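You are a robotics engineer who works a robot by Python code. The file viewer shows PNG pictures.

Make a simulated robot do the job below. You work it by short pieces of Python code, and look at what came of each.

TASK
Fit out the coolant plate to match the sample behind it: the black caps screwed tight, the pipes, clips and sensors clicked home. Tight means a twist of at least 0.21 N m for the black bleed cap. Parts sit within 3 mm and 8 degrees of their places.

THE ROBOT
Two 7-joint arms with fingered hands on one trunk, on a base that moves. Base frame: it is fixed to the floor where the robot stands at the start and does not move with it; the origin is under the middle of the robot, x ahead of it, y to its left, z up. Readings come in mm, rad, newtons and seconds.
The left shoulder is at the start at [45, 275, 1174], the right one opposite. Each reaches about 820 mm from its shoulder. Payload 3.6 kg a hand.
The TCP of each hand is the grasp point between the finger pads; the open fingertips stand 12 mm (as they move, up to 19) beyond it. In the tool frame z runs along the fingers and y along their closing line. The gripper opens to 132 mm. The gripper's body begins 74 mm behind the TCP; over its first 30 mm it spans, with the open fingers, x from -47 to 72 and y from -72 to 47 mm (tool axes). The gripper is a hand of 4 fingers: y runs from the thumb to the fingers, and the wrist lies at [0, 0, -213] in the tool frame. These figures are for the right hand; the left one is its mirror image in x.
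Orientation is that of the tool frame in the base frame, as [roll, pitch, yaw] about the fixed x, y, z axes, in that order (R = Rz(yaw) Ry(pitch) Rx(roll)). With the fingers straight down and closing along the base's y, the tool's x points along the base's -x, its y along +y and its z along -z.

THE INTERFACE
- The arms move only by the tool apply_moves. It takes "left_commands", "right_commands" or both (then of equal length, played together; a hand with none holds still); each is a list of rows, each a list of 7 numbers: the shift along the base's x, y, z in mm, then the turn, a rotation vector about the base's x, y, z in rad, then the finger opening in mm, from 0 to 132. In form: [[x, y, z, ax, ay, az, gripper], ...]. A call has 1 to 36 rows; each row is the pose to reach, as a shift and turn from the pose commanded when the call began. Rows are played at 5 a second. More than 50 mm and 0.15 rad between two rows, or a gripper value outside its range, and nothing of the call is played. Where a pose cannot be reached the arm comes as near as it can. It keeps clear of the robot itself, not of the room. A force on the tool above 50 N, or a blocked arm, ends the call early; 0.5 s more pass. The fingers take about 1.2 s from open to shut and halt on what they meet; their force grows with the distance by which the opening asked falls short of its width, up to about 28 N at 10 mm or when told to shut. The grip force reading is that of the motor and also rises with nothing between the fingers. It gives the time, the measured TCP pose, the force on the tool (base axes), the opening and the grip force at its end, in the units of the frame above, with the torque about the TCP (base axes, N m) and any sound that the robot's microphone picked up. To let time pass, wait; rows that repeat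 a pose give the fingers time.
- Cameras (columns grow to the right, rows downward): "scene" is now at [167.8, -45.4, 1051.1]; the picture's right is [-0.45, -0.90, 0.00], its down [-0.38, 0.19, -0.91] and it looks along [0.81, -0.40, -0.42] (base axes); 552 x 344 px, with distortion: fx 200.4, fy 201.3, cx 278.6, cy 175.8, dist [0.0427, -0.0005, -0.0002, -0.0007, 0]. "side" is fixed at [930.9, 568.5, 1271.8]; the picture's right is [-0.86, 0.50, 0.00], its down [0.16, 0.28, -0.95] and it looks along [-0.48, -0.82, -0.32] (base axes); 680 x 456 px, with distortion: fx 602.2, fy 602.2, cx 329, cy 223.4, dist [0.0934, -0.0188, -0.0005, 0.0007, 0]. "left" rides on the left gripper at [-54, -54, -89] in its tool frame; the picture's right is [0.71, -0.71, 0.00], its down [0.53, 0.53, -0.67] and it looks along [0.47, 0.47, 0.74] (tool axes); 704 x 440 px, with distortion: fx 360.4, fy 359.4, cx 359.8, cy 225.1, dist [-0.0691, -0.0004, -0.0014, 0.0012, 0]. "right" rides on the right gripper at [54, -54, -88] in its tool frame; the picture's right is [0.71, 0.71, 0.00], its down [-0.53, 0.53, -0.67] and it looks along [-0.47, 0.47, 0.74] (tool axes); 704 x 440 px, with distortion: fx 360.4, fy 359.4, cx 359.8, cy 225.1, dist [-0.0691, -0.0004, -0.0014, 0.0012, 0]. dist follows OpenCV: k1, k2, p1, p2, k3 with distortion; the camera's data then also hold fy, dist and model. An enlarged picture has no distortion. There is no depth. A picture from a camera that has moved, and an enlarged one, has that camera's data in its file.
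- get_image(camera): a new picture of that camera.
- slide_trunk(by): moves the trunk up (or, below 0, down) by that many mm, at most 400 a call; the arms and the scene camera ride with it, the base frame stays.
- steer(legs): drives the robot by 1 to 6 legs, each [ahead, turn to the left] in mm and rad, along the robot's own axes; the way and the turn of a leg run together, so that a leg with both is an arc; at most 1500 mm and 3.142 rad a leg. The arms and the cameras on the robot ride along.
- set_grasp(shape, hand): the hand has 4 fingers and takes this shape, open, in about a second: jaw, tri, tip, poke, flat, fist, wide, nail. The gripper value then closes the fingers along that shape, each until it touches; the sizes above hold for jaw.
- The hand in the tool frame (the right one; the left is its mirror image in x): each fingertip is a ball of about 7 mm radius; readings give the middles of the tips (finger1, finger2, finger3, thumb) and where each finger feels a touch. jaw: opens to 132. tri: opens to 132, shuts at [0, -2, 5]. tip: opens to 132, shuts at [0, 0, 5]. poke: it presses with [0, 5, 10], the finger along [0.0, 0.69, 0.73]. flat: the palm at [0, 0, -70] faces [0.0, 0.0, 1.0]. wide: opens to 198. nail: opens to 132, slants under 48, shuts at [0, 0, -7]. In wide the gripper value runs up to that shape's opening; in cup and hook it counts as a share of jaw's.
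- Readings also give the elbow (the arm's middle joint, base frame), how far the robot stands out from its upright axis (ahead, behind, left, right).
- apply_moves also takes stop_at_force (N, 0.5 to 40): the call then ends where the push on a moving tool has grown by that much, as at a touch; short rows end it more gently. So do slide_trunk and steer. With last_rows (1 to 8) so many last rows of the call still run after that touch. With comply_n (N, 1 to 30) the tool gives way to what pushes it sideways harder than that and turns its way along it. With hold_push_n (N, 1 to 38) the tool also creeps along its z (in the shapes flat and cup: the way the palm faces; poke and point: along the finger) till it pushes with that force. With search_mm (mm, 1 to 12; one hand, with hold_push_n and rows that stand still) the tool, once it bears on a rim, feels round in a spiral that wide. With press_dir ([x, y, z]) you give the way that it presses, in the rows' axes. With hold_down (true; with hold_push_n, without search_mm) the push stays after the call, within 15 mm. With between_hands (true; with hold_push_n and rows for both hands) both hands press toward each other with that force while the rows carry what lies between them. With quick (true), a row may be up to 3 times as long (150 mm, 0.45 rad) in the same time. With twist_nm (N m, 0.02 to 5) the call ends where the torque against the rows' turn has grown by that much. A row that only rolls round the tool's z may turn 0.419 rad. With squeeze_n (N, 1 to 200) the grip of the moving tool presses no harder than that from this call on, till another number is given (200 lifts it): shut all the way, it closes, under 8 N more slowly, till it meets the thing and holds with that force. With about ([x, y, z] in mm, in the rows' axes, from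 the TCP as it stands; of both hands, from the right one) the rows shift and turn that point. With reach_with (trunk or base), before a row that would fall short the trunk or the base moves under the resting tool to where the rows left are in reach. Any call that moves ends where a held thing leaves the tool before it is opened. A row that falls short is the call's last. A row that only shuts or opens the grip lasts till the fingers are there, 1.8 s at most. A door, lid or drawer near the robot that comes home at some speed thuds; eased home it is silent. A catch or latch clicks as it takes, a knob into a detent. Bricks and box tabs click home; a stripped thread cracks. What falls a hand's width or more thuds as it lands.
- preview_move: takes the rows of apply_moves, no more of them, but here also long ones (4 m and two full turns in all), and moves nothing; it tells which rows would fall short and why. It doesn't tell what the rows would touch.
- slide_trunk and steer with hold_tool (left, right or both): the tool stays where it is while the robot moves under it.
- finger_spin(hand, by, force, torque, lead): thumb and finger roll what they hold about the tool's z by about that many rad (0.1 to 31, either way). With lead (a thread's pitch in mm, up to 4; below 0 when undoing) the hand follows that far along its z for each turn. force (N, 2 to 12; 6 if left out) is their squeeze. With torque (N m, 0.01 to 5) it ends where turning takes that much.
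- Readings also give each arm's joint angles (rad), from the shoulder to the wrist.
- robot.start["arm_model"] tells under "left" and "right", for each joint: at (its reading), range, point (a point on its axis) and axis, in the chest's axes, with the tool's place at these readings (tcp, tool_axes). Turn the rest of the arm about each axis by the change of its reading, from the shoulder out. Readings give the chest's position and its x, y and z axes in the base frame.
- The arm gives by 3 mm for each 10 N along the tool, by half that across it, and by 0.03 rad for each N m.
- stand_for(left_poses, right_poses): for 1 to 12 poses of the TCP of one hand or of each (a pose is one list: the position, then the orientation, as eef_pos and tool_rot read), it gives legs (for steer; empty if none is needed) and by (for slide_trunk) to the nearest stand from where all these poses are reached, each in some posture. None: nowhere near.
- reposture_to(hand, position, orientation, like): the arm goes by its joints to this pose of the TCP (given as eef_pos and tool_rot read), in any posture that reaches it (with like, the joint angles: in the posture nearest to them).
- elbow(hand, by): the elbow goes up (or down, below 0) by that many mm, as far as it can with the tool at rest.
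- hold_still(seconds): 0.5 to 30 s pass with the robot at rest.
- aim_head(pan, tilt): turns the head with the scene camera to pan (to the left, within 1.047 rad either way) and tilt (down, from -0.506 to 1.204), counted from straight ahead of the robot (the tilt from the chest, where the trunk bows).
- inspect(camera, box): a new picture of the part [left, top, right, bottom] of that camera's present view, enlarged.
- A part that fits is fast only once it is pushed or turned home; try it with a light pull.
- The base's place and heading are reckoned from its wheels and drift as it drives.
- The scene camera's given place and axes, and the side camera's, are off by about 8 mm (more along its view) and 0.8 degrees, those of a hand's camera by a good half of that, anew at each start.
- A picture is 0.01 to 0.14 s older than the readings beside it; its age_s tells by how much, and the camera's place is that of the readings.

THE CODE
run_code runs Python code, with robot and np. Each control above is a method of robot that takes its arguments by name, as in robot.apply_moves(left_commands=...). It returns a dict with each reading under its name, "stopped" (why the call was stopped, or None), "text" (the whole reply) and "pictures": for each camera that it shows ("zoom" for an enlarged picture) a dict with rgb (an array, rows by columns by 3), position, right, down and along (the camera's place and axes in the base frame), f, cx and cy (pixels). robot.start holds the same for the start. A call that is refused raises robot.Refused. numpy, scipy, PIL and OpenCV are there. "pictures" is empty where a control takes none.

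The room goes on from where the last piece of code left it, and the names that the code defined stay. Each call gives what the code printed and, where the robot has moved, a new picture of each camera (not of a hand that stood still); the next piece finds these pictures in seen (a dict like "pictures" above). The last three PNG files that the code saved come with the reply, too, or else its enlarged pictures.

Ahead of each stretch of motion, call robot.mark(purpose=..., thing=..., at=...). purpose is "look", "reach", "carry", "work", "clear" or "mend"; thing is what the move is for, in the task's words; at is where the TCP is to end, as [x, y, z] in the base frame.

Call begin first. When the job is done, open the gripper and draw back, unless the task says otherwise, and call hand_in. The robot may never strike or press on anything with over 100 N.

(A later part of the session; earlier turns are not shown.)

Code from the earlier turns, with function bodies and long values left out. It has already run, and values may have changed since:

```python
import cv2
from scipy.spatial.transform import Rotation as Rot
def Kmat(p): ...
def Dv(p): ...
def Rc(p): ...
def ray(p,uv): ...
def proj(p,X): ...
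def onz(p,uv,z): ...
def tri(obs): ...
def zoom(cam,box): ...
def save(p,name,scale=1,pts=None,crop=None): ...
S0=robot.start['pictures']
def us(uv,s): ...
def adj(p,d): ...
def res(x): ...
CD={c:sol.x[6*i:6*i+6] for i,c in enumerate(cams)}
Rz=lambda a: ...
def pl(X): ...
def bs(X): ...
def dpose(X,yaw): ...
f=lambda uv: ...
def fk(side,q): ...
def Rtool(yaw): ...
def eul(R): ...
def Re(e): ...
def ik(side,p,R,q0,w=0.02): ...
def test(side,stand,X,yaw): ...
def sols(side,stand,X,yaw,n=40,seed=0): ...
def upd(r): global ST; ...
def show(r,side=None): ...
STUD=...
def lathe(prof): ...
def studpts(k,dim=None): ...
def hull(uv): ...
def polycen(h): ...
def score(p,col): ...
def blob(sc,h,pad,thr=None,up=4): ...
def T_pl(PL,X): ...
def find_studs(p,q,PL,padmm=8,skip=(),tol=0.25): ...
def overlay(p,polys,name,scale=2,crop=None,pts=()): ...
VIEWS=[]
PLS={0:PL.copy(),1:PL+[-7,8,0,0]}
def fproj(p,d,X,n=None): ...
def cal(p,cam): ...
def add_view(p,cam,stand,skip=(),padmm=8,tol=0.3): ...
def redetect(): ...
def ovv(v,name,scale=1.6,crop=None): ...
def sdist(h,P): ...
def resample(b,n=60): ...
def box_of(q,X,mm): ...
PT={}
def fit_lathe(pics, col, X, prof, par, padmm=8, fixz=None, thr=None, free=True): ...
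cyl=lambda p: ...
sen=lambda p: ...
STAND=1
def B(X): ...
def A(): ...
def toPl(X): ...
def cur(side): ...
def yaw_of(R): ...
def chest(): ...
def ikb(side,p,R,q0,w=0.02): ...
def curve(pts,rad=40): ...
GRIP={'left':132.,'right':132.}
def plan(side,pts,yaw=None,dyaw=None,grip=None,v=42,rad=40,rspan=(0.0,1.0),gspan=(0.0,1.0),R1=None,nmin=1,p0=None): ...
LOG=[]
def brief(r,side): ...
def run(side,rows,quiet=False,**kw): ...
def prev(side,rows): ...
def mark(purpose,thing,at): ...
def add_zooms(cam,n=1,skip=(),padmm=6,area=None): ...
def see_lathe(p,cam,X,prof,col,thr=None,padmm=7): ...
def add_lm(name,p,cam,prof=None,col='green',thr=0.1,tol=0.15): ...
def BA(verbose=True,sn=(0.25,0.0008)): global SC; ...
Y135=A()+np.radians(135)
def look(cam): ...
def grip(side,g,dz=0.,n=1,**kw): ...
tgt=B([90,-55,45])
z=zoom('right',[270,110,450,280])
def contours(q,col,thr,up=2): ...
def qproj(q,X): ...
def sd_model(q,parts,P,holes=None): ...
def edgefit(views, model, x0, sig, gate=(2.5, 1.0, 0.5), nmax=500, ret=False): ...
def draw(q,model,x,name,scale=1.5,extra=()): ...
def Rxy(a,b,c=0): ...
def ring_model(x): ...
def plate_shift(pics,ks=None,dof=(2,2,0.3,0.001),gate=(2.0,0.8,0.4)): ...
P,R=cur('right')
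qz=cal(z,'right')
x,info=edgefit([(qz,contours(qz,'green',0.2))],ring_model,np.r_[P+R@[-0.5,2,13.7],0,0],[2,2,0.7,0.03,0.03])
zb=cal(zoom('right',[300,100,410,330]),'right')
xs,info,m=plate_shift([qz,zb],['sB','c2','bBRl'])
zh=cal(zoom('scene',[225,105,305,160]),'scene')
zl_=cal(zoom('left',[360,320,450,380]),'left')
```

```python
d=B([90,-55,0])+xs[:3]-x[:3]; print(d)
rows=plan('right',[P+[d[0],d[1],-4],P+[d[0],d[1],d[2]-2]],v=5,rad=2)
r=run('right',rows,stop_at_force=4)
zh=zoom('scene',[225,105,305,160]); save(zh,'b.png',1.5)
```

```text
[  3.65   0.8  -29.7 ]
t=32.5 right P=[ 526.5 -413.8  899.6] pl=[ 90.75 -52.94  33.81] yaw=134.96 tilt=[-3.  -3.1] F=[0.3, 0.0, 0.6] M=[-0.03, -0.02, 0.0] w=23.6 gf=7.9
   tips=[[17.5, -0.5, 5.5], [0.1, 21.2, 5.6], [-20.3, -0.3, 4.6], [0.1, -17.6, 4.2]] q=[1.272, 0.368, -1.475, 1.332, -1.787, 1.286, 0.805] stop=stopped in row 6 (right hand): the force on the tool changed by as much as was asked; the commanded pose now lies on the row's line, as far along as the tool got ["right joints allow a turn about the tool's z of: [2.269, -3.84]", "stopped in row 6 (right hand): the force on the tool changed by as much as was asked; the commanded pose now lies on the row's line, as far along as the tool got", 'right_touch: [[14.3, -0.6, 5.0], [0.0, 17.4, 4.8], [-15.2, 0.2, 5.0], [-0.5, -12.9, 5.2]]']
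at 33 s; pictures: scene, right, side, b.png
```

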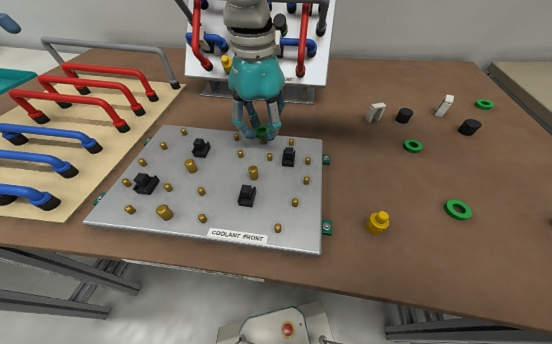

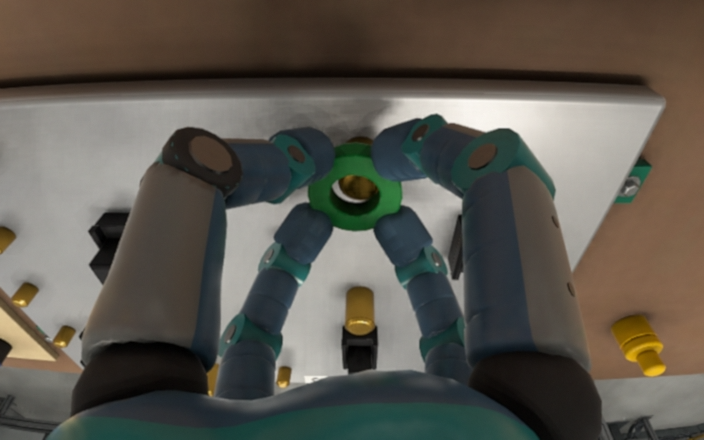

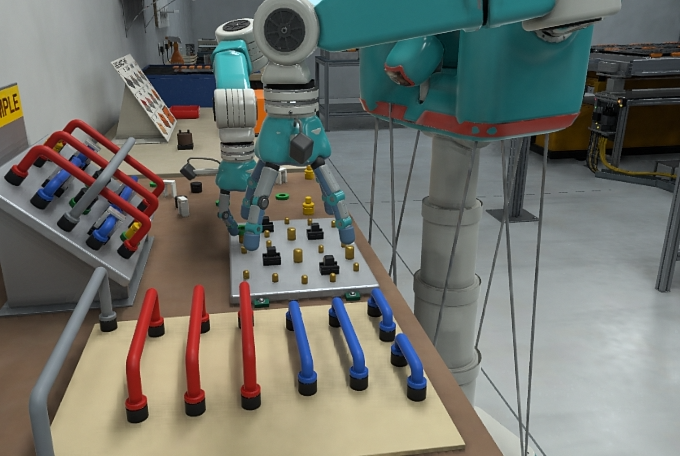

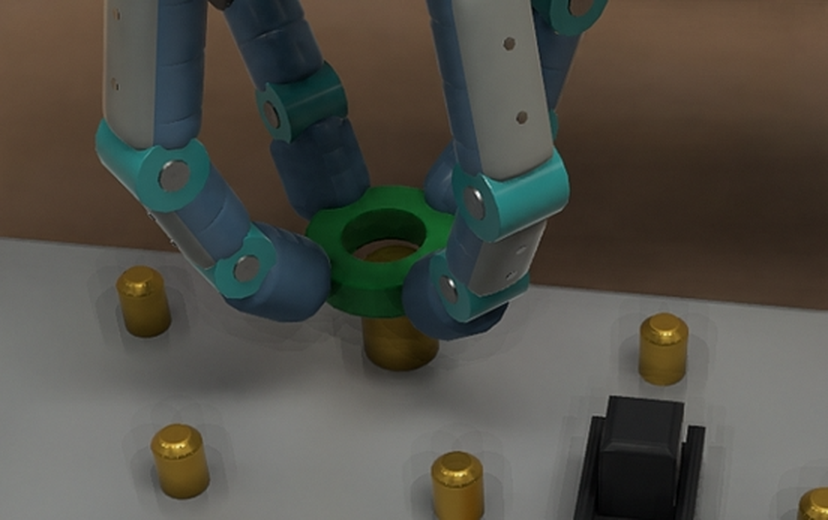

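```python
def meas_ring(k,oth,guess=(0.,0.9,14.0),pic=True):
    P,R=cur('right'); qz=cal(zoom('right',[270,110,450,280]),'right'); zb=cal(zoom('right',[240,90,470,350]),'right')
    x,i1=edgefit([(qz,contours(qz,'green',0.2))],ring_model,np.r_[P+R@guess,0,0],[2,2,0.3,0.02,0.02])
    xs,i2,m=plate_shift([qz,zb],[k]+list(oth),dof=(1.0,1.0,0.3,0.001))
    d=B([*STUD[k],0])+xs[:3]-x[:3]
    zh=cal(zoom('scene',box_of(cal(seen['scene'],'scene'),x[:3],45)),'scene')
    xh,i3=edgefit([(zh,contours(zh,'green',0.3))],ring_model,x,[1,1,0.3,0.005,0.005],gate=(1.5,0.7))
    print('ring pl',toPl(x[:3]),'tool',R.T@(x[:3]-P),x[3:],i1['mad'],'| shift',xs[:3],i2['n'],i2['mad'],'| d',d,'| head sees',toPl(xh[:3]))
    if pic: draw(qz,ring_model,x,'a.png',1.2,extra=m(xs)[0])
    return d
d=meas_ring('sB',['c2'])
```

```text
ring pl [ 90.16 -54.3   19.78] tool [ 0.5   1.4  14.03] [0.02 0.02] 0.176 | shift [ 0.23 -1.23 -0.05] [379, 500] 0.11 | d [ -0.17  -1.82 -19.84] | head sees [ 90.6  -53.29  19.95]
at 33 s; pictures: a.png
```

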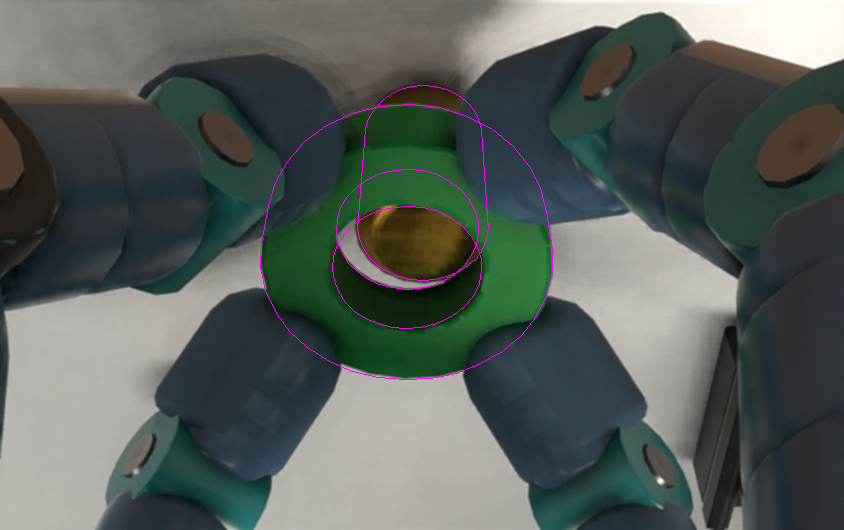

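```python
P,R=cur('right')
rows=[[d[0],d[1],0.2,0,0,0,0]]+[[d[0],d[1],float(z_),0,0,0,0] for z_ in np.linspace(-2,d[2]-2,6)]
r=run('right',rows,stop_at_force=6)
zh=zoom('scene',[225,105,305,160]); save(zh,'b.png',1.5)
```

```text
t=34.7 right P=[ 526.4 -415.8  878.5] pl=[ 91.37 -54.84  12.71] yaw=134.95 tilt=[-1.6 -1.4] F=[-2.5, -0.3, 3.7] M=[0.02, 0.01, -0.01] w=23.2 gf=7.9
   tips=[[19.3, 0.0, 5.4], [0.1, 21.2, 5.6], [-20.3, -0.3, 4.6], [0.1, -17.6, 4.2]] q=[1.241, 0.349, -1.492, 1.29, -1.806, 1.255, 0.785] stop=stopped in row 7 (right hand): the force on the tool changed by as much as was asked; the commanded pose now lies on the row's line, as far along as the tool got ["right joints allow a turn about the tool's z of: [2.269, -3.665]", "stopped in row 7 (right hand): the force on the tool changed by as much as was asked; the commanded pose now lies on the row's line, as far along as the tool got", 'right_touch: [[13.7, 0.5, 6.1], [0.7, 16.8, 6.0], [-16.2, 0.9, 6.0], [0.3, -14.3, 5.4]]']
at 35 s; pictures: scene, right, side, b.png
```

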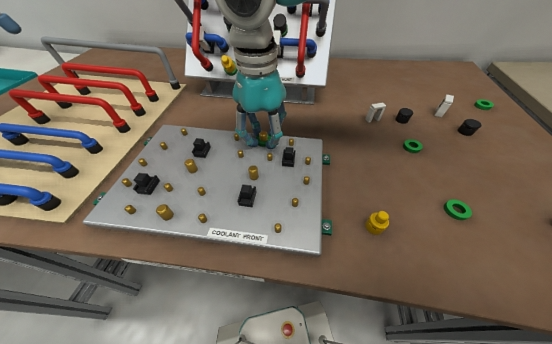

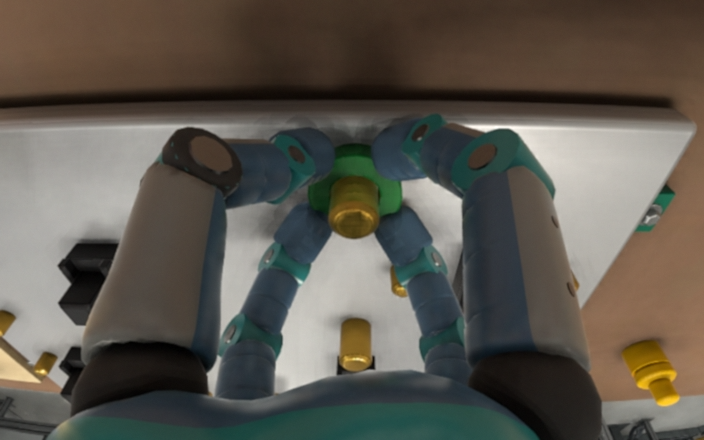

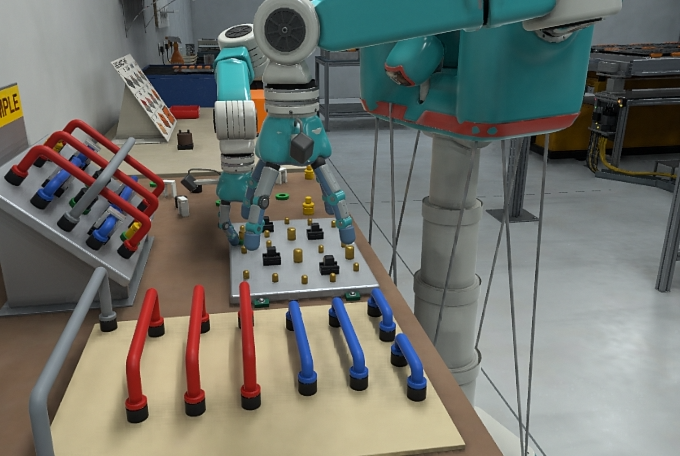

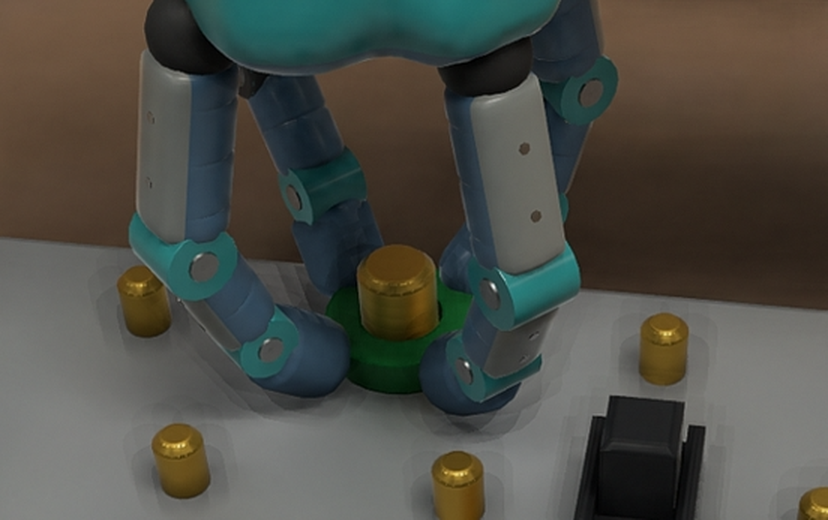

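```python
ZT=849.7; ZP=865.7
def join(*segs):
    # chain row lists, each relative to the end of the one before
    out=[]; off=np.zeros(3); Ro=Rot.identity()
    for s in segs:
        for a in s: out.append([float(v) for v in np.r_[off+a[:3],(Rot.from_rotvec(a[3:6])*Ro).as_rotvec(),a[6]]])
        off=np.array(out[-1][:3]); Ro=Rot.from_rotvec(out[-1][3:6])
    return out
def release(side,g,thing,dz=0.5):
    mark('clear',thing,cur(side)[0]+[0,0,40]); return run(side,[[0,0,dz,0,0,0,float(g)]]*2,quiet=True)
def travel(side,X,zc,yaw=None,dyaw=None,grip=None,rad=(30,30),rspan=(0.1,0.85),gspan=(0.1,0.6),check=True,via=(),v=42,**kw):
    P,R=cur(side); pts=[np.r_[P[:2],zc]]+list(via)+[np.r_[X[:2],max(zc,X[2]+1)],X]
    rad=[rad[0]]+[80]*len(via)+[rad[1]]
    rows=plan(side,pts,yaw=yaw,dyaw=dyaw,grip=grip,rad=rad,rspan=rspan,gspan=gspan,v=v)
    if check:
        t=robot.preview_move(**{side+'_commands':rows})['text'].split('\n')[0]
        if 'every row' not in t: raise RuntimeError(t)
    return run(side,rows,**kw)
def pick_ring(k):
    X=PT[k]; mark('reach','green seal',X+[0,0,13.6])
    travel('right',np.r_[X[:2],ZT+27],ZP+62,yaw=Y135,grip=44,rad=(22,30))
    q=cal(zoom('right',[270,80,450,260]),'right')
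    x,info=edgefit([(q,contours(q,'green',0.1))],ring_model,np.r_[X[:2],ZT,0,0],[2,2,0.2,0.001,0.001],gate=(4,1.5,0.6)); print('seal at',x[:3],'was',X,info['mad'])
    P,R=cur('right'); T=np.r_[x[:2],ZT+13.7]-R@[0,0.6,0]
    run('right',plan('right',[np.r_[T[:2],ZT+21],T],v=6,rad=3),quiet=True)
    return grip('right',0,n=2,squeeze_n=8)
release('right',44,'green seal'); r=pick_ring('ring_a')
```

```text
t=39.4 right P=[ 454.8 -704.   878.1] pl=[ 128.19 -349.51   12.31] yaw=135.01 tilt=[1.8 5.8] F=[0.0, 0.5, -0.5] M=[-0.04, 0.0, 0.02] w=43.4 gf=0.0
   tips=[[29.0, 0.3, 5.8], [0.3, 29.2, 5.1], [-28.8, 0.4, 4.5], [-0.8, -28.7, 6.0]] q=[1.007, 1.185, -1.511, 1.855, -1.848, 1.063, 0.52] stop=None ["right joints allow a turn about the tool's z of: [2.618, -3.491]"]
seal at [ 456.87 -705.61  849.41] was [ 455.72 -705.45  849.82] 0.073
t=42.0 right P=[ 459.8 -707.9  864.2] pl=[ 134.26 -351.36   -1.59] yaw=135.01 tilt=[1.8 5.8] F=[0.0, -0.1, 0.8] M=[0.03, 0.0, -0.02] w=22.6 gf=5.0
   tips=[[17.9, -0.6, 4.9], [0.3, 21.1, 5.3], [-19.8, -0.2, 5.3], [-0.4, -16.8, 6.1]] q=[0.986, 1.155, -1.517, 1.806, -1.861, 1.042, 0.503] stop=None ["right joints allow a turn about the tool's z of: [2.618, -3.491]", 'right_mean force: [0.09, 0.17, 0.61]', 'right_touch: [[14.5, 0.5, 5.2], [-0.9, 16.7, 5.0], [-16.1, -0.7, 4.8], [0.1, -12.4, 6.3]]']
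at 42 s; pictures: scene, right, side, 104_zoom.png
```

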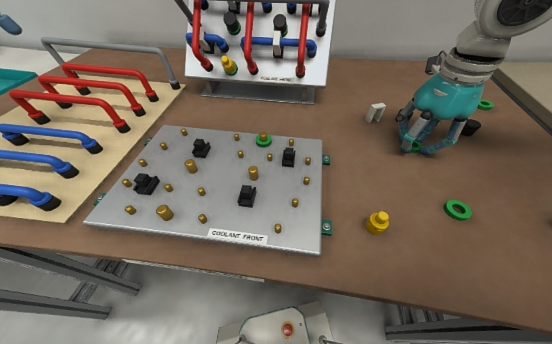

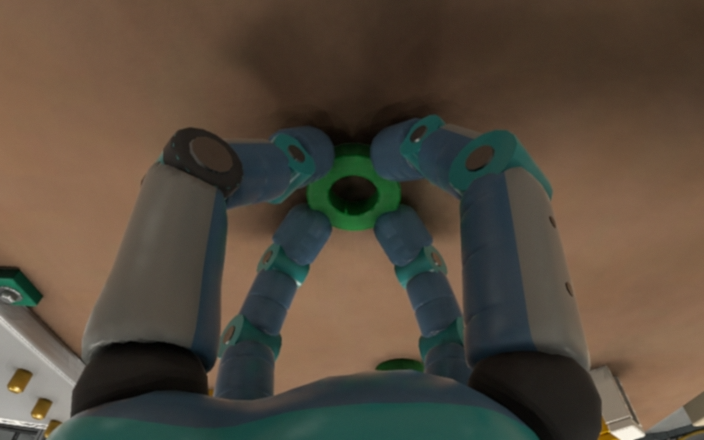

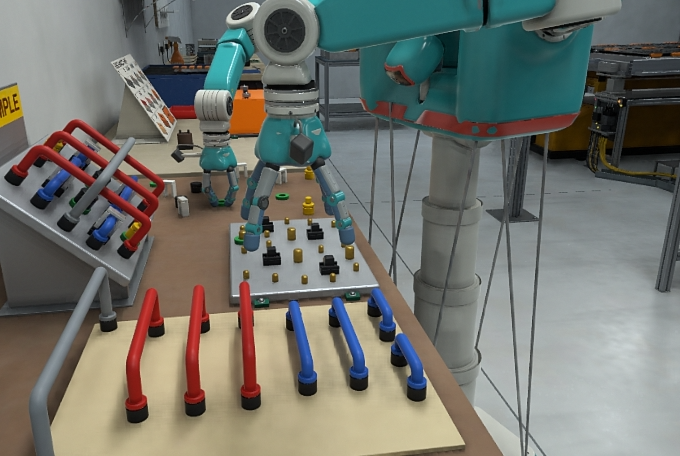

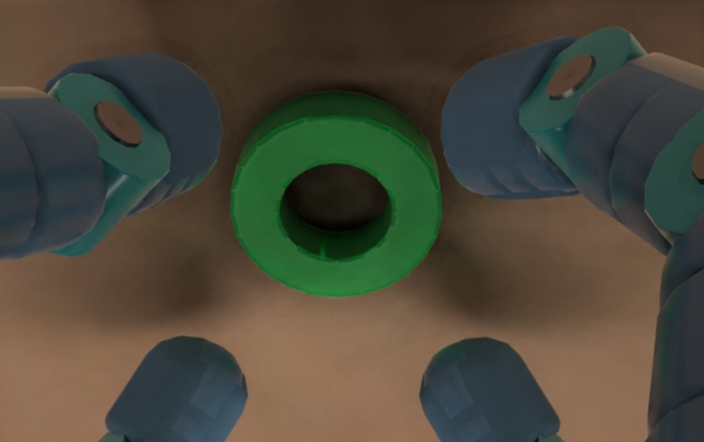

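```python
for r in LOG:
    print(r['t'],r['right_eef_pos'],r['right_tool_rot'],r['right_joint angles'],r['chest position'],r['pictures'].keys(),r['pictures']['right']['position'] if 'right' in r['pictures'] else None)
    C=np.array(r['chest axes']).T; u,s,vt=np.linalg.svd(C); C=u@vt
    p,R,_,_=fk('right',r['right_joint angles']); print('     fk',C@p+r['chest position'], np.round(Rot.from_matrix(C@R@Rtool(Y135).T).as_rotvec()*1000,1), np.round(np.array(r['chest axes'])[2],4))
for i in range(3):
    r=robot.get_image(camera='right'); print(r.keys(),r['pictures']['right']['position'],r['pictures']['right']['along'],r['pictures']['right']['age_s'])
```

```text
17.8 [364.5, -774.7, 1190.8] [3.141, -0.002, 3.127] [0.068, 2.321, -0.047, 2.176, -0.904, 1.197, 2.023] [71.4, -358.8, 1278.6] dict_keys([]) None
     fk [ 363.54 -775.03 1191.92] [   -0.1     0.6 -2003.6] [ 0. -0.  1.]
23.2 [401.5, -797.2, 882.9] [3.141, 0.001, -1.153] [0.939, 1.464, -1.578, 1.944, -1.815, 0.904, 0.332] [71.5, -358.1, 1277.0] dict_keys([]) None
     fk [ 401.89 -797.67  886.07] [ 2.1 -1.5  1.9] [0. 0. 1.]
25.7 [404.0, -798.1, 862.7] [3.141, 0.001, -1.153] [0.909, 1.419, -1.585, 1.894, -1.84, 0.878, 0.335] [71.3, -358.0, 1277.0] dict_keys([]) None
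     fk [ 403.14 -798.    866.06] [0.3 0.1 2.1] [0. 0. 1.]
27.1 [405.3, -797.8, 863.4] [3.141, 0.001, -1.153] [0.909, 1.419, -1.583, 1.892, -1.836, 0.88, 0.333] [71.4, -358.1, 1277.0] dict_keys([]) None
     fk [ 403.61 -798.34  866.34] [0.8 1.4 0.1] [ 0. -0.  1.]
30.8 [522.5, -415.3, 910.3] [-3.141, -0.004, -1.154] [1.283, 0.394, -1.47, 1.382, -1.782, 1.302, 0.827] [71.7, -358.1, 1276.7] dict_keys([]) None
     fk [ 522.07 -415.44  912.35] [-3.8 -1.5  2.3] [ 0. -0.  1.]
32.5 [526.5, -413.8, 899.6] [-3.14, -0.004, -1.154] [1.272, 0.368, -1.475, 1.332, -1.787, 1.286, 0.805] [71.4, -358.2, 1276.7] dict_keys([]) None
     fk [ 526.34 -412.28  902.64] [-1.5 -2.1  0.4] [ 0. -0.  1.]
34.7 [526.4, -415.8, 878.5] [-3.141, -0.002, -1.154] [1.241, 0.349, -1.492, 1.29, -1.806, 1.255, 0.785] [71.1, -358.0, 1276.7] dict_keys([]) None
     fk [ 526.06 -414.69  882.02] [-1.7 -0.7 -0.2] [0. 0. 1.]
36.4 [526.6, -415.4, 877.6] [-3.14, -0.004, -1.154] [1.241, 0.351, -1.494, 1.292, -1.808, 1.253, 0.785] [71.7, -358.1, 1276.7] dict_keys([]) None
     fk [ 526.76 -415.63  881.41] [-2.4 -2.4  1.1] [0.01 0.   1.  ]
39.4 [454.8, -704.0, 878.1] [3.137, 0.004, -1.153] [1.007, 1.185, -1.511, 1.855, -1.848, 1.063, 0.52] [71.5, -358.1, 1277.5] dict_keys([]) None
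     fk [ 454.89 -704.73  881.72] [ 1.6  3.9 -0.7] [ 0. -0.  1.]
40.5 [459.8, -708.3, 864.5] [3.137, 0.004, -1.153] [0.986, 1.157, -1.517, 1.806, -1.859, 1.042, 0.501] [71.6, -358.1, 1277.5] dict_keys([]) None
     fk [ 458.14 -707.34  866.47] [ 0.2  5.2 -0.3] [ 0. -0.  1.]
42.0 [459.8, -707.9, 864.2] [3.137, 0.004, -1.153] [0.986, 1.155, -1.517, 1.806, -1.861, 1.042, 0.503] [71.5, -358.1, 1277.5] dict_keys([]) None
     fk [ 458.24 -706.53  866.22] [0.3 4.3 0.3] [ 0. -0.  1.]
dict_keys(['stopped', 'text', 'taken', 'pictures']) [ 530.5 -733.4  951.4] [-0.63  0.24 -0.74] 0.046
dict_keys(['stopped', 'text', 'taken', 'pictures']) [ 530.5 -733.4  951.4] [-0.63  0.24 -0.74] 0.046
dict_keys(['stopped', 'text', 'taken', 'pictures']) [ 530.5 -733.4  951.4] [-0.63  0.24 -0.74] 0.046
at 42 s; pictures: none, as the robot has not moved
```

```python
def travel(side,X,zc,yaw=None,dyaw=None,grip=None,rad=(30,30),rspan=(0.1,0.85),gspan=(0.1,0.6),check=True,via=(),v=42,ease=(3.0,1.0,0.0),**kw):
    P,R=cur(side); X=np.array(X,float); X1=X+[0,0,ease[0]*2 if ease else 0]
    pts=[np.r_[P[:2],max(zc,P[2]+1)]]+list(via)+[np.r_[X[:2],max(zc,X1[2]+1)],X1]
    rad=[rad[0]]+[80]*len(via)+[rad[1]]
    rows=plan(side,pts,yaw=yaw,dyaw=dyaw,grip=grip,rad=rad,rspan=rspan,gspan=gspan,v=v)
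    l=rows[-1]
    for e in ease: rows.append([l[0],l[1],float(X[2]-P[2]+e)]+l[3:])
    if check:
        t=robot.preview_move(**{side+'_commands':rows})['text'].split('\n')[0]
        if 'every row' not in t: raise RuntimeError(t)
    return run(side,rows,**kw)
def brief(r,side):
    P,R=cur(side); tl=Rot.from_matrix(R@Rtool(yaw_of(R)).T).as_rotvec()
    extra=[l for l in r['text'].split('\n') if not l.startswith(('left_','right_','t:','trunk','robot x','stands','chest','head','stopped in',side+' joints allow'))]
    extra+=[l for l in r['text'].split('\n') if l.startswith(side+'_') and l.split(':')[0][len(side)+1:] not in('eef_pos','tool_rot','contact_force','moment','width','finger_force','shape','fingertips','joint angles','elbow')]
    print(f"t={r['t']} {side} pl={toPl(P)} yaw={np.degrees((yaw_of(R)-A()+np.pi)%(2*np.pi)-np.pi):.2f} tilt={np.round(tl[:2]*1000,1)} F={r[side+'_contact_force']} M={r[side+'_moment']} w={r[side+'_width']} gf={r[side+'_finger_force']}\n   tips={np.array(r[side+'_fingertips']).tolist()} q={list(r[side+'_joint angles'])} stop={str(r['stopped'])[:110]} {extra}")
mark('carry','green seal',B([0,55,14]))
r=travel('right',B([0,55,41]),ZP+62,yaw=Y135,rad=(22,18))
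d=meas_ring('c1',['bFLr','bFRl','sF'])
```

```text
t=46.1 right pl=[-1.37 54.84 40.71] yaw=134.95 tilt=[-2.  -0.4] F=[-0.3, 0.2, 0.3] M=[0.01, 0.01, 0.04] w=22.9 gf=5.3
   tips=[[17.9, -0.6, 4.9], [0.0, 21.1, 6.3], [-19.8, -0.2, 5.3], [-0.4, -16.8, 6.1]] q=[1.342, 0.003, -1.45, 1.098, -1.798, 1.34, 0.937] stop=None ['right_touch: [[14.3, 0.3, 5.1], [0.1, 15.9, 6.0], [-16.3, 0.8, 6.0], [-0.1, -13.2, 6.9]]']
ring pl [-1.19 54.68 26.55] tool [ 0.22 -0.02 14.16] [-0.02 -0.01] 0.163 | shift [ 1.1  -0.5  -0.57] [500, 500] 0.13 | d [  2.32  -0.63 -27.12] | head sees [-2.26 54.47 26.35]
at 46 s; pictures: scene, right, side, a.png
```

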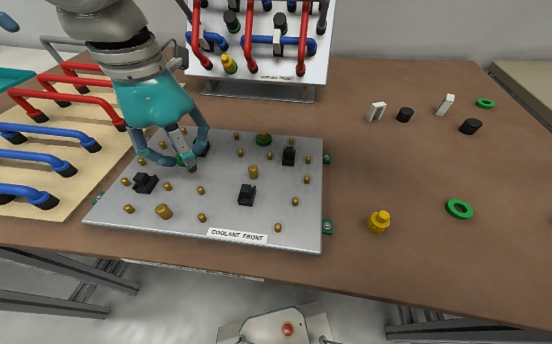

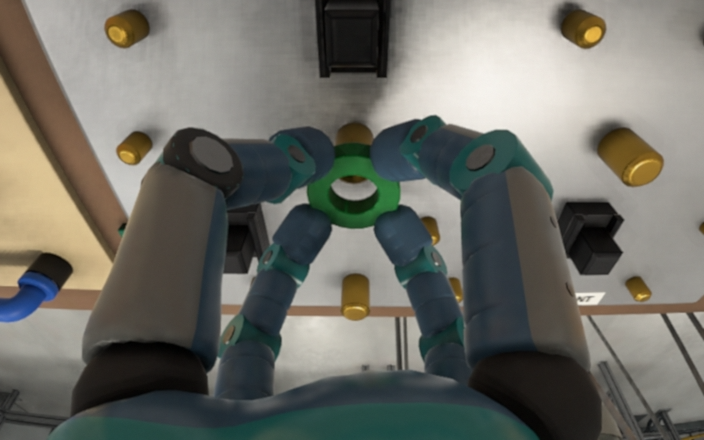

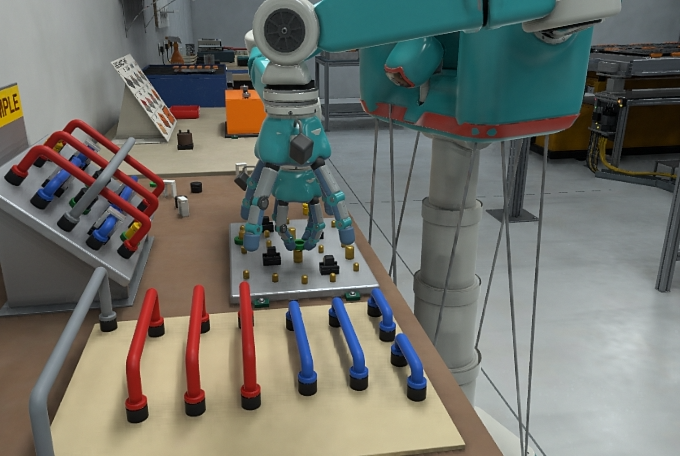

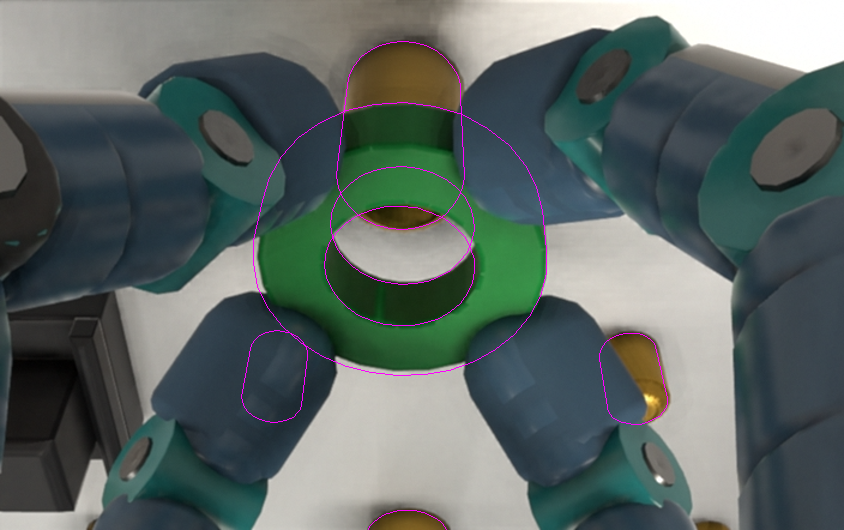

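```python
add_view(seen['right'],'right',1,skip=('c1','bFRl','bFLr','sB','r2f'),padmm=5,tol=0.15); print(list(VIEWS[-1]['obs']))
def insert(side,d,force,step=4.,over=2.,first=-1.5,k=0.85):
    g=GRIP[side]; dx,dy=float(d[0]*k),float(d[1]*k)
    n=max(2,int(np.ceil(abs(d[2]-over-first)/step)))
    rows=[[dx,dy,first/2,0,0,0,g]]+[[dx,dy,float(z_),0,0,0,g] for z_ in np.linspace(first,d[2]-over,n+1)]
    return run(side,rows,stop_at_force=force)
r=insert('right',d,5)
```

```text
['r3f', 'bBLl', 'bBLr', 'gl', 'c2', 'sF']
t=48.7 right pl=[ 1.89 54.17 14.01] yaw=134.95 tilt=[-1.2 -2.3] F=[-1.1, -0.5, 3.1] M=[0.06, -0.01, -0.01] w=22.4 gf=8.0
   tips=[[17.9, -0.6, 4.9], [-0.1, 20.6, 4.5], [-19.8, -0.2, 5.3], [-0.4, -16.8, 6.1]] q=[1.302, -0.031, -1.478, 1.016, -1.817, 1.295, 0.895] stop=stopped in row 9 (right hand): the force on the tool changed by as much as was asked; the commanded pose now l ['right_touch: [[13.7, -0.3, 5.9], [0.0, 15.5, 5.2], [-15.3, -0.1, 5.6], [0.9, -13.1, 6.2]]']
at 49 s; pictures: scene, right, side
```

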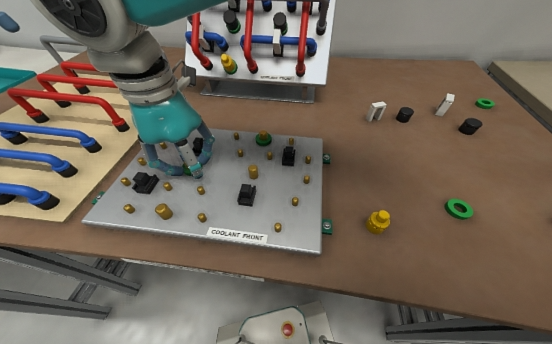

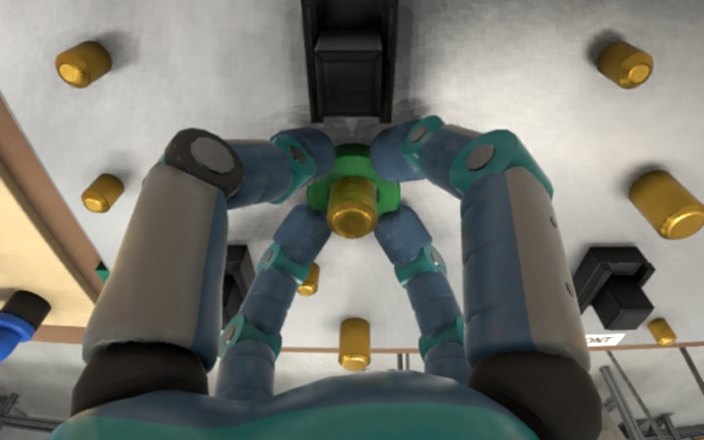

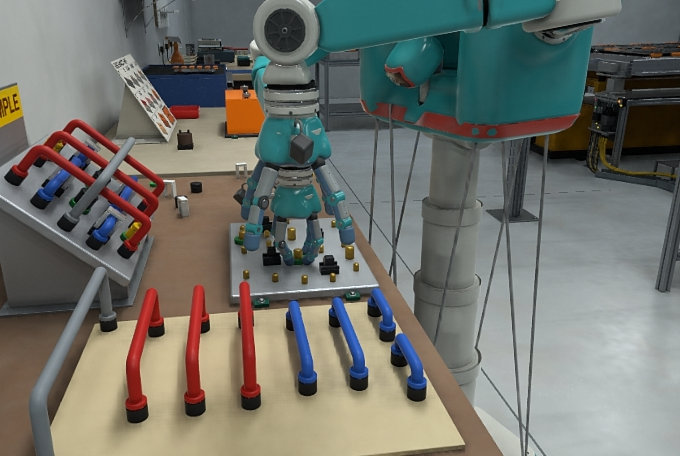

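```python
add_view(seen['right'],'right',1,skip=('c1','bFRl','bFLr','sB','r2f'),padmm=5,tol=0.15); print(list(VIEWS[-1]['obs']))
def pick_ring(k):
    X=PT[k]; mark('reach','green seal',X+[0,0,13.6])
    travel('right',np.r_[X[:2],ZT+25],ZP+62,yaw=Y135,grip=44,rad=(22,30),ease=(2.0,0.0))
    q=cal(zoom('right',[270,80,450,260]),'right')
    x,info=edgefit([(q,contours(q,'green',0.1))],ring_model,np.r_[X[:2],ZT,0,0],[2,2,0.2,0.001,0.001],gate=(4,1.5,0.6)); print('seal at',x[:3],'was',X,info['mad'])
    P,R=cur('right'); Pc=tcp_cam(q,'right'); T=P+(np.r_[x[:2],x[2]+14.0]-Pc)*[0.8,0.8,1]; print('corr',T-P)
    run('right',plan('right',[np.r_[T[:2],T[2]+7],T],v=6,rad=3),quiet=True)
    return grip('right',0,n=2,squeeze_n=8)
CAMT={}
def cam_tool_offset(side):
    v=[]
    for r in [robot.start]+LOG:
        pass
def tcp_cam(q,side):
    # TCP and tool axes as they follow from a calibrated hand picture
    return np.array(q['position'])-tool_from_cam(q,side)@CAMT[side][0]
def tool_from_cam(q,side): return Rc(q).T@CAMT[side][1]
def set_camt(side):
    s=1 if side=='right' else -1
    al=np.array([-s*0.473,0.473,0.7435]); rt=np.array([0.7071,s*0.7071,0]); al/=np.linalg.norm(al); dn=np.cross(al,rt)
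    pos=np.array([54*s,-54,-88.0 if side=='right' else -89.0])
    q=adj(dict(position=pos,right=rt,down=dn,along=al),CD[side]); CAMT[side]=(q['position'],Rc(q))
for s in ('left','right'): set_camt(s)
for r_,pp in ((robot.start,S0),):
    for s in ('left','right'):
        R=Re(r_[s+'_tool_rot']); print(s,R.T@(pp[s]['position']-np.array(r_[s+'_eef_pos'])),np.round(Rc(pp[s])@R,4).tolist())
print(tcp_cam(cal(seen['right'],'right'),'right'),cur('right')[0])
release('right',44,'green seal'); r=pick_ring('ring_c')
mark('carry','green seal',B([-90,55,14]))
r=travel('right',B([-89,55,41]),ZP+62,yaw=Y135,rad=(22,18))
d=meas_ring('sF',['r1f','r2f'])
```

```text
['r3f', 'bBLl', 'bBLr', 'gl', 'sF']
left [-53.8  -53.5  -90.18] [[0.7062, -0.708, 0.0016], [0.5275, 0.5247, -0.6681], [0.4722, 0.4727, 0.744]]
right [ 54.93 -53.81 -87.61] [[0.7068, 0.7074, -0.0024], [-0.5262, 0.5235, -0.6701], [-0.4728, 0.4748, 0.7423]]
[ 481.71 -280.83  880.39] [ 482.1 -281.9  879.8]
t=54.2 right pl=[ -10.65 -377.73    7.31] yaw=134.95 tilt=[-2.  -0.4] F=[0.7, -0.7, 0.3] M=[0.01, -0.01, 0.03] w=45.1 gf=0.0
   tips=[[28.5, -0.3, 4.9], [0.2, 28.8, 5.4], [-28.2, -0.6, 5.0], [-0.1, -28.7, 4.6]] q=[0.935, 1.316, -1.696, 2.337, -2.248, 1.056, 0.981] stop=None []
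seal at [ 315.3  -681.28  849.84] was [ 314.36 -681.44  849.97] 0.063
corr [  1.25  -1.66 -10.03]
t=56.8 right pl=[ -10.82 -378.97   -2.29] yaw=134.95 tilt=[-1.2 -2.3] F=[0.4, -0.3, 0.5] M=[0.0, 0.01, 0.01] w=27.3 gf=8.4
   tips=[[19.2, -0.5, 4.9], [0.0, 19.2, 4.7], [-19.5, -0.3, 4.7], [-0.5, -19.2, 4.9]] q=[0.916, 1.3, -1.7, 2.309, -2.265, 1.042, 0.976] stop=None ['right_mean force: [-0.06, 0.06, 0.37]', 'right_touch: [[14.9, -0.3, 4.5], [-0.3, 14.2, 5.1], [-14.5, 0.1, 5.1], [0.1, -15.2, 5.3]]']
t=60.7 right pl=[-88.85  53.82  40.31] yaw=134.90 tilt=[ 2.9 -1.6] F=[0.0, -0.7, -0.1] M=[0.02, -0.01, -0.02] w=27.2 gf=7.9
   tips=[[19.2, -0.5, 4.9], [0.0, 19.2, 4.7], [-19.5, -0.3, 4.7], [-0.5, -19.2, 4.9]] q=[1.312, -0.051, -1.463, 1.307, -1.883, 1.391, 1.199] stop=None ['right_touch: [[15.5, -0.3, 4.9], [0.3, 15.0, 5.5], [-13.8, -0.4, 5.1], [0.0, -14.9, 5.6]]']
ring pl [-88.35  53.87  26.36] tool [ 0.35 -0.35 13.95] [0.01 0.03] 0.114 | shift [-1.3  -0.95 -0.18] [423, 255] 0.068 | d [ -2.43   0.7  -26.54] | head sees [-88.29  53.97  26.37]
at 61 s; pictures: scene, right, side, a.png
```

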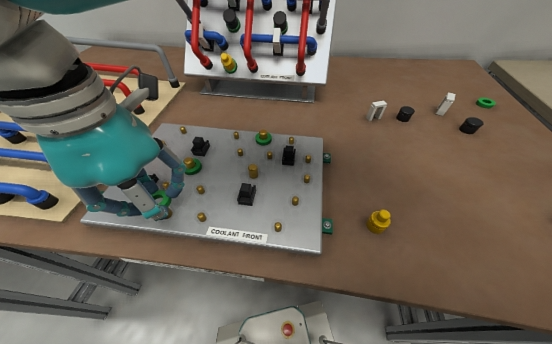

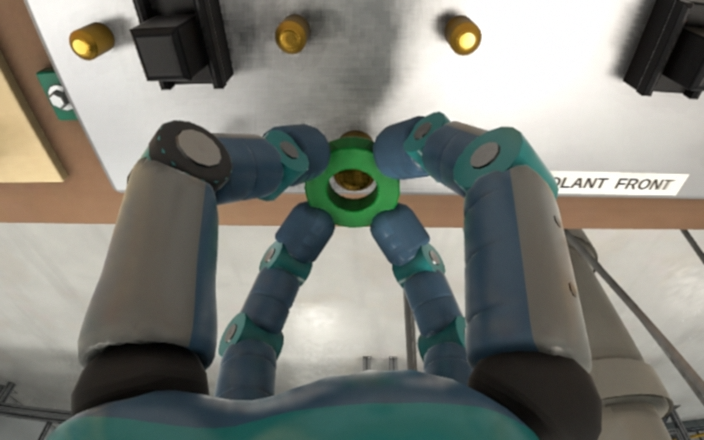

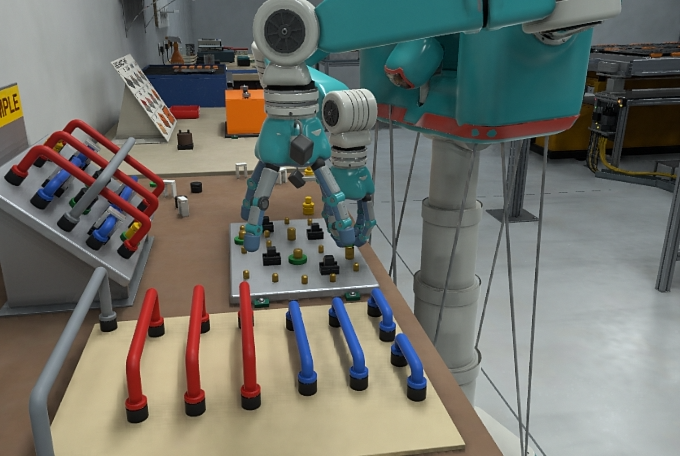

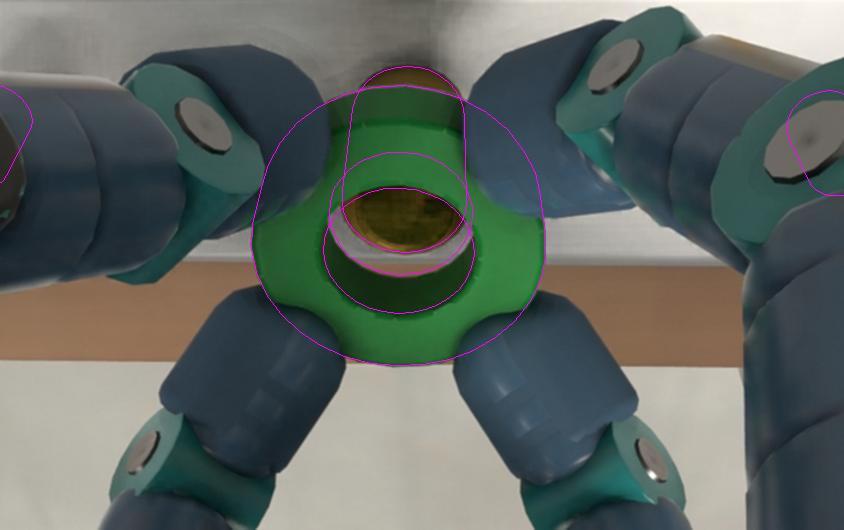

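```python
def register(cam,ks=None,pics=None,sig=(1.0,1.0,1.0,0.002,0.002,0.002),gate=(2.5,1.0,0.5),verbose=True):
    # returns a function that corrects any picture of this camera taken at this stand-still
    if pics is None:
        p=look(cam); pics=[p]
        if cam=='scene': pics=[zoom('scene',[110,115,220,230]),zoom('scene',[210,120,320,240])]
    q0=cal(pics[0],cam); ks=ks or list(STUD); c=np.array(q0['position'])
    Ws={k:T_pl(PLS[STAND],studpts(k)+[*STUD[k],0]) for k in ks}
    vis=[]
    for k,W in Ws.items():
        Y=(W.mean(0)-c)@Rc(q0).T
        if Y[2]>40 and np.hypot(Y[0],Y[1])<1.25*Y[2]+(1e9 if cam=='scene' else 0): vis.append(k)
    dat0=[]
    for p in pics:
        q=cal(p,cam); C=contours(q,'brass',0.42)
        for k in vis:
            s=((Ws[k].mean(0)-c)@q['along'])/q['f']; uv=qproj(q,Ws[k]); m=3.5/s
            Pk=C[(C>uv.min(0)-m).all(1)&(C<uv.max(0)+m).all(1)]
            if len(Pk)>80: Pk=Pk[np.linspace(0,len(Pk)-1,80).astype(int)]
            if len(Pk)>8: dat0.append((q,k,Pk,s))
    sig=np.array(sig); x=np.zeros(6)
    tr=lambda W,x:(W-c)@Rot.from_rotvec(x[3:]).as_matrix().T+c+x[:3]
    def f(x,dat): return np.concatenate([sdist(hull(qproj(q,tr(Ws[k],x))),P)*s for q,k,P,s in dat])
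    for g in gate:
        for it in range(4):
            r=f(x,dat0); h=np.r_[[.05]*3,[2e-4]*3]; J=np.array([(f(x+np.eye(6)[i]*h[i],dat0)-r)/h[i] for i in range(6)]).T
            w=(np.abs(r)<g*1.5)/(1+(r/(g/2.5))**2)**2/0.15**2/10
            Hs=J.T@(J*w[:,None])+np.diag(1/sig**2); x=x-np.linalg.solve(Hs,J.T@(w*r)+x/sig**2)
    r=f(x,dat0)
    if verbose: print('reg',cam,x[:3],np.round(x[3:]*1000,1),'inl',int((np.abs(r)<0.4).sum()),'/',len(r),'studs',len(set(d[1] for d in dat0)))
    Rm=Rot.from_rotvec(x[3:]).as_matrix()
    def fix(p):
        q=cal(p,cam); R=Rc(q)@Rm; q['right'],q['down'],q['along']=R; q['position']=c-Rm.T@x[:3]; return q
    return fix
def meas_ring(k,guess=(0.,0.3,14.0),pic=True):
    fr=register('right',pics=[look('right'),zoom('right',[270,110,450,280])]); fh=register('scene')
    qz=fr(zoom('right',[270,110,450,280])); P=tcp_cam(qz,'right'); R=tool_from_cam(qz,'right')
    x,i1=edgefit([(qz,contours(qz,'green',0.2))],ring_model,np.r_[P+R@guess,0,0],[2,2,0.3,0.02,0.02])
    zh=fh(zoom('scene',box_of(cal(seen['scene'],'scene'),x[:3],45)))
    xh,i3=edgefit([(zh,contours(zh,'green',0.3))],ring_model,x,[1,1,0.3,0.005,0.005],gate=(1.5,0.7))
    xb,i4=edgefit([(qz,contours(qz,'green',0.2)),(zh,contours(zh,'green',0.3))],ring_model,x,[2,2,1,0.02,0.02],gate=(1.5,0.7))
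    d=B([*STUD[k],0])-xb[:3]
    print('hand',toPl(x[:3]),'head',toPl(xh[:3]),'both',toPl(xb[:3]),'tool',R.T@(xb[:3]-P),'d',d)
    if pic: draw(zh,ring_model,xb,'a.png',1.5,extra=[T_pl(PLS[STAND],studpts(k)+[*STUD[k],0])])
    return d
d=meas_ring('sF')
```

```text
reg right [-1.22 -0.8  -0.54] [-0.3  1.2  0.6] inl 251 / 400 studs 4
reg scene [ 0.59 -0.18  0.25] [-0.   2.8  0.4] inl 1429 / 1951 studs 17
hand [-86.99  55.3   27.64] head [-87.    55.44  27.6 ] both [-86.97  55.34  27.64] tool [ 1.12 -0.84 13.99] d [ -2.95   0.77 -27.64]
at 61 s; pictures: a.png
```

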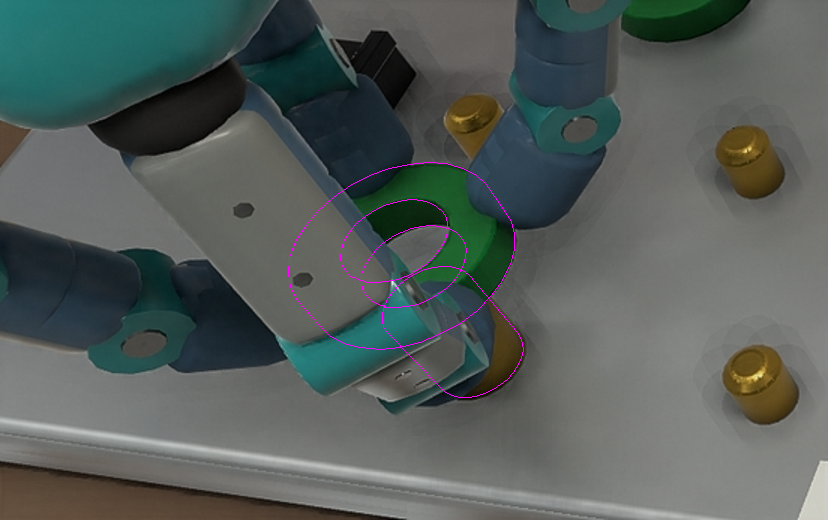

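```python
r=insert('right',d,5,k=0.95)
```

```text
t=62.5 right pl=[-90.28  55.84  32.21] yaw=134.90 tilt=[ 1.  -2.4] F=[0.8, -1.4, 2.3] M=[-0.07, 0.02, 0.04] w=27.1 gf=8.1
   tips=[[19.2, -0.5, 4.9], [0.2, 18.9, 4.2], [-19.5, -0.3, 4.7], [-0.5, -19.2, 4.9]] q=[1.302, -0.066, -1.475, 1.288, -1.892, 1.379, 1.196] stop=stopped in row 6 (right hand): the force on the tool changed by as much as was asked; the commanded pose now l ['right_touch: [[15.0, 0.3, 4.9], [-0.2, 15.3, 4.3], [-13.9, -0.1, 4.8], [-0.5, -14.9, 6.4]]']
at 62 s; pictures: scene, right, side
```

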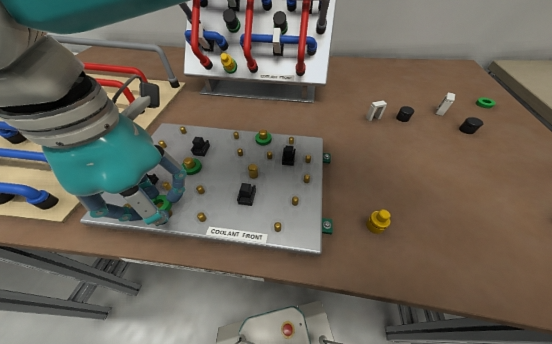

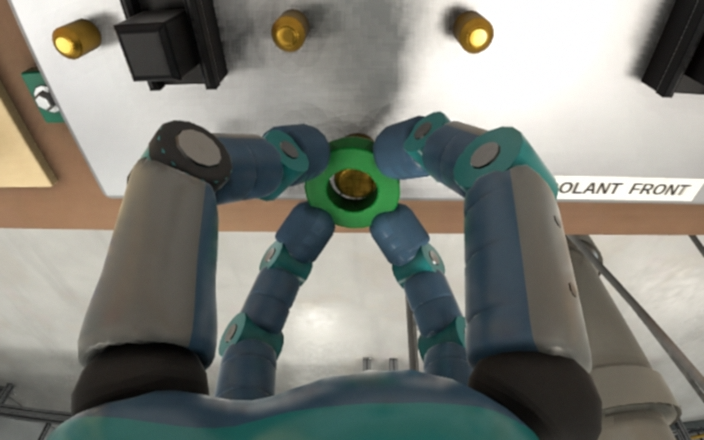

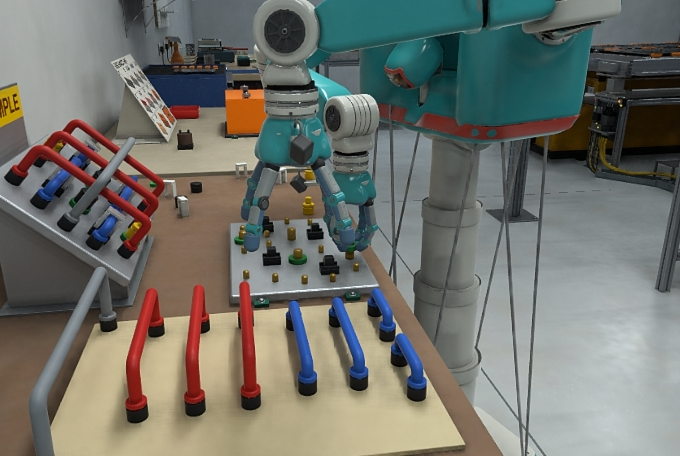

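```python
d=meas_ring('sF')
```

```text
reg right [ 0.47 -0.39 -1.19] [-0.4  0.1  0.1] inl 235 / 400 studs 4
reg scene [ 0.15 -0.    0.  ] [-0.7  1.4  0.4] inl 1567 / 2093 studs 18
hand [-89.85  56.1   19.61] head [-89.42  56.79  19.63] both [-89.64  56.27  20.04] tool [ 1.26 -0.93 13.53] d [ -0.8   -1.05 -20.04]
at 62 s; pictures: a.png
```

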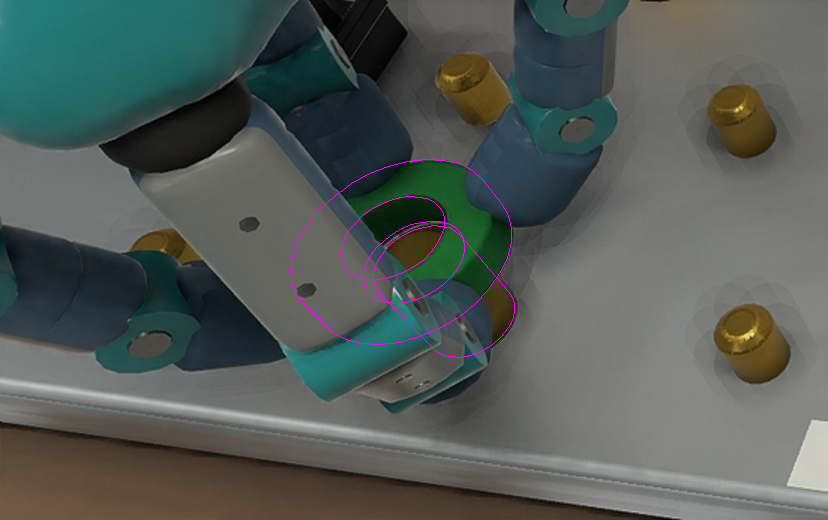

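```python
r=insert('right',d,5,k=1.1,first=-0.5)
```

```text
t=64.8 right pl=[-91.63  53.5   13.41] yaw=134.90 tilt=[ 5.8 -5.7] F=[1.7, 2.2, 3.7] M=[0.02, -0.02, -0.01] w=27.1 gf=8.0
   tips=[[19.2, -0.5, 4.9], [-0.2, 19.0, 5.1], [-19.5, -0.3, 4.7], [-0.5, -19.2, 4.9]] q=[1.271, -0.077, -1.506, 1.262, -1.915, 1.344, 1.187] stop=stopped in row 8 (right hand): the force on the tool changed by as much as was asked; the commanded pose now l ['right_touch: [[14.8, 0.1, 4.9], [-0.2, 14.8, 5.2], [-15.1, -0.2, 5.3], [-0.6, -14.8, 4.7]]']
at 65 s; pictures: scene, right, side
```

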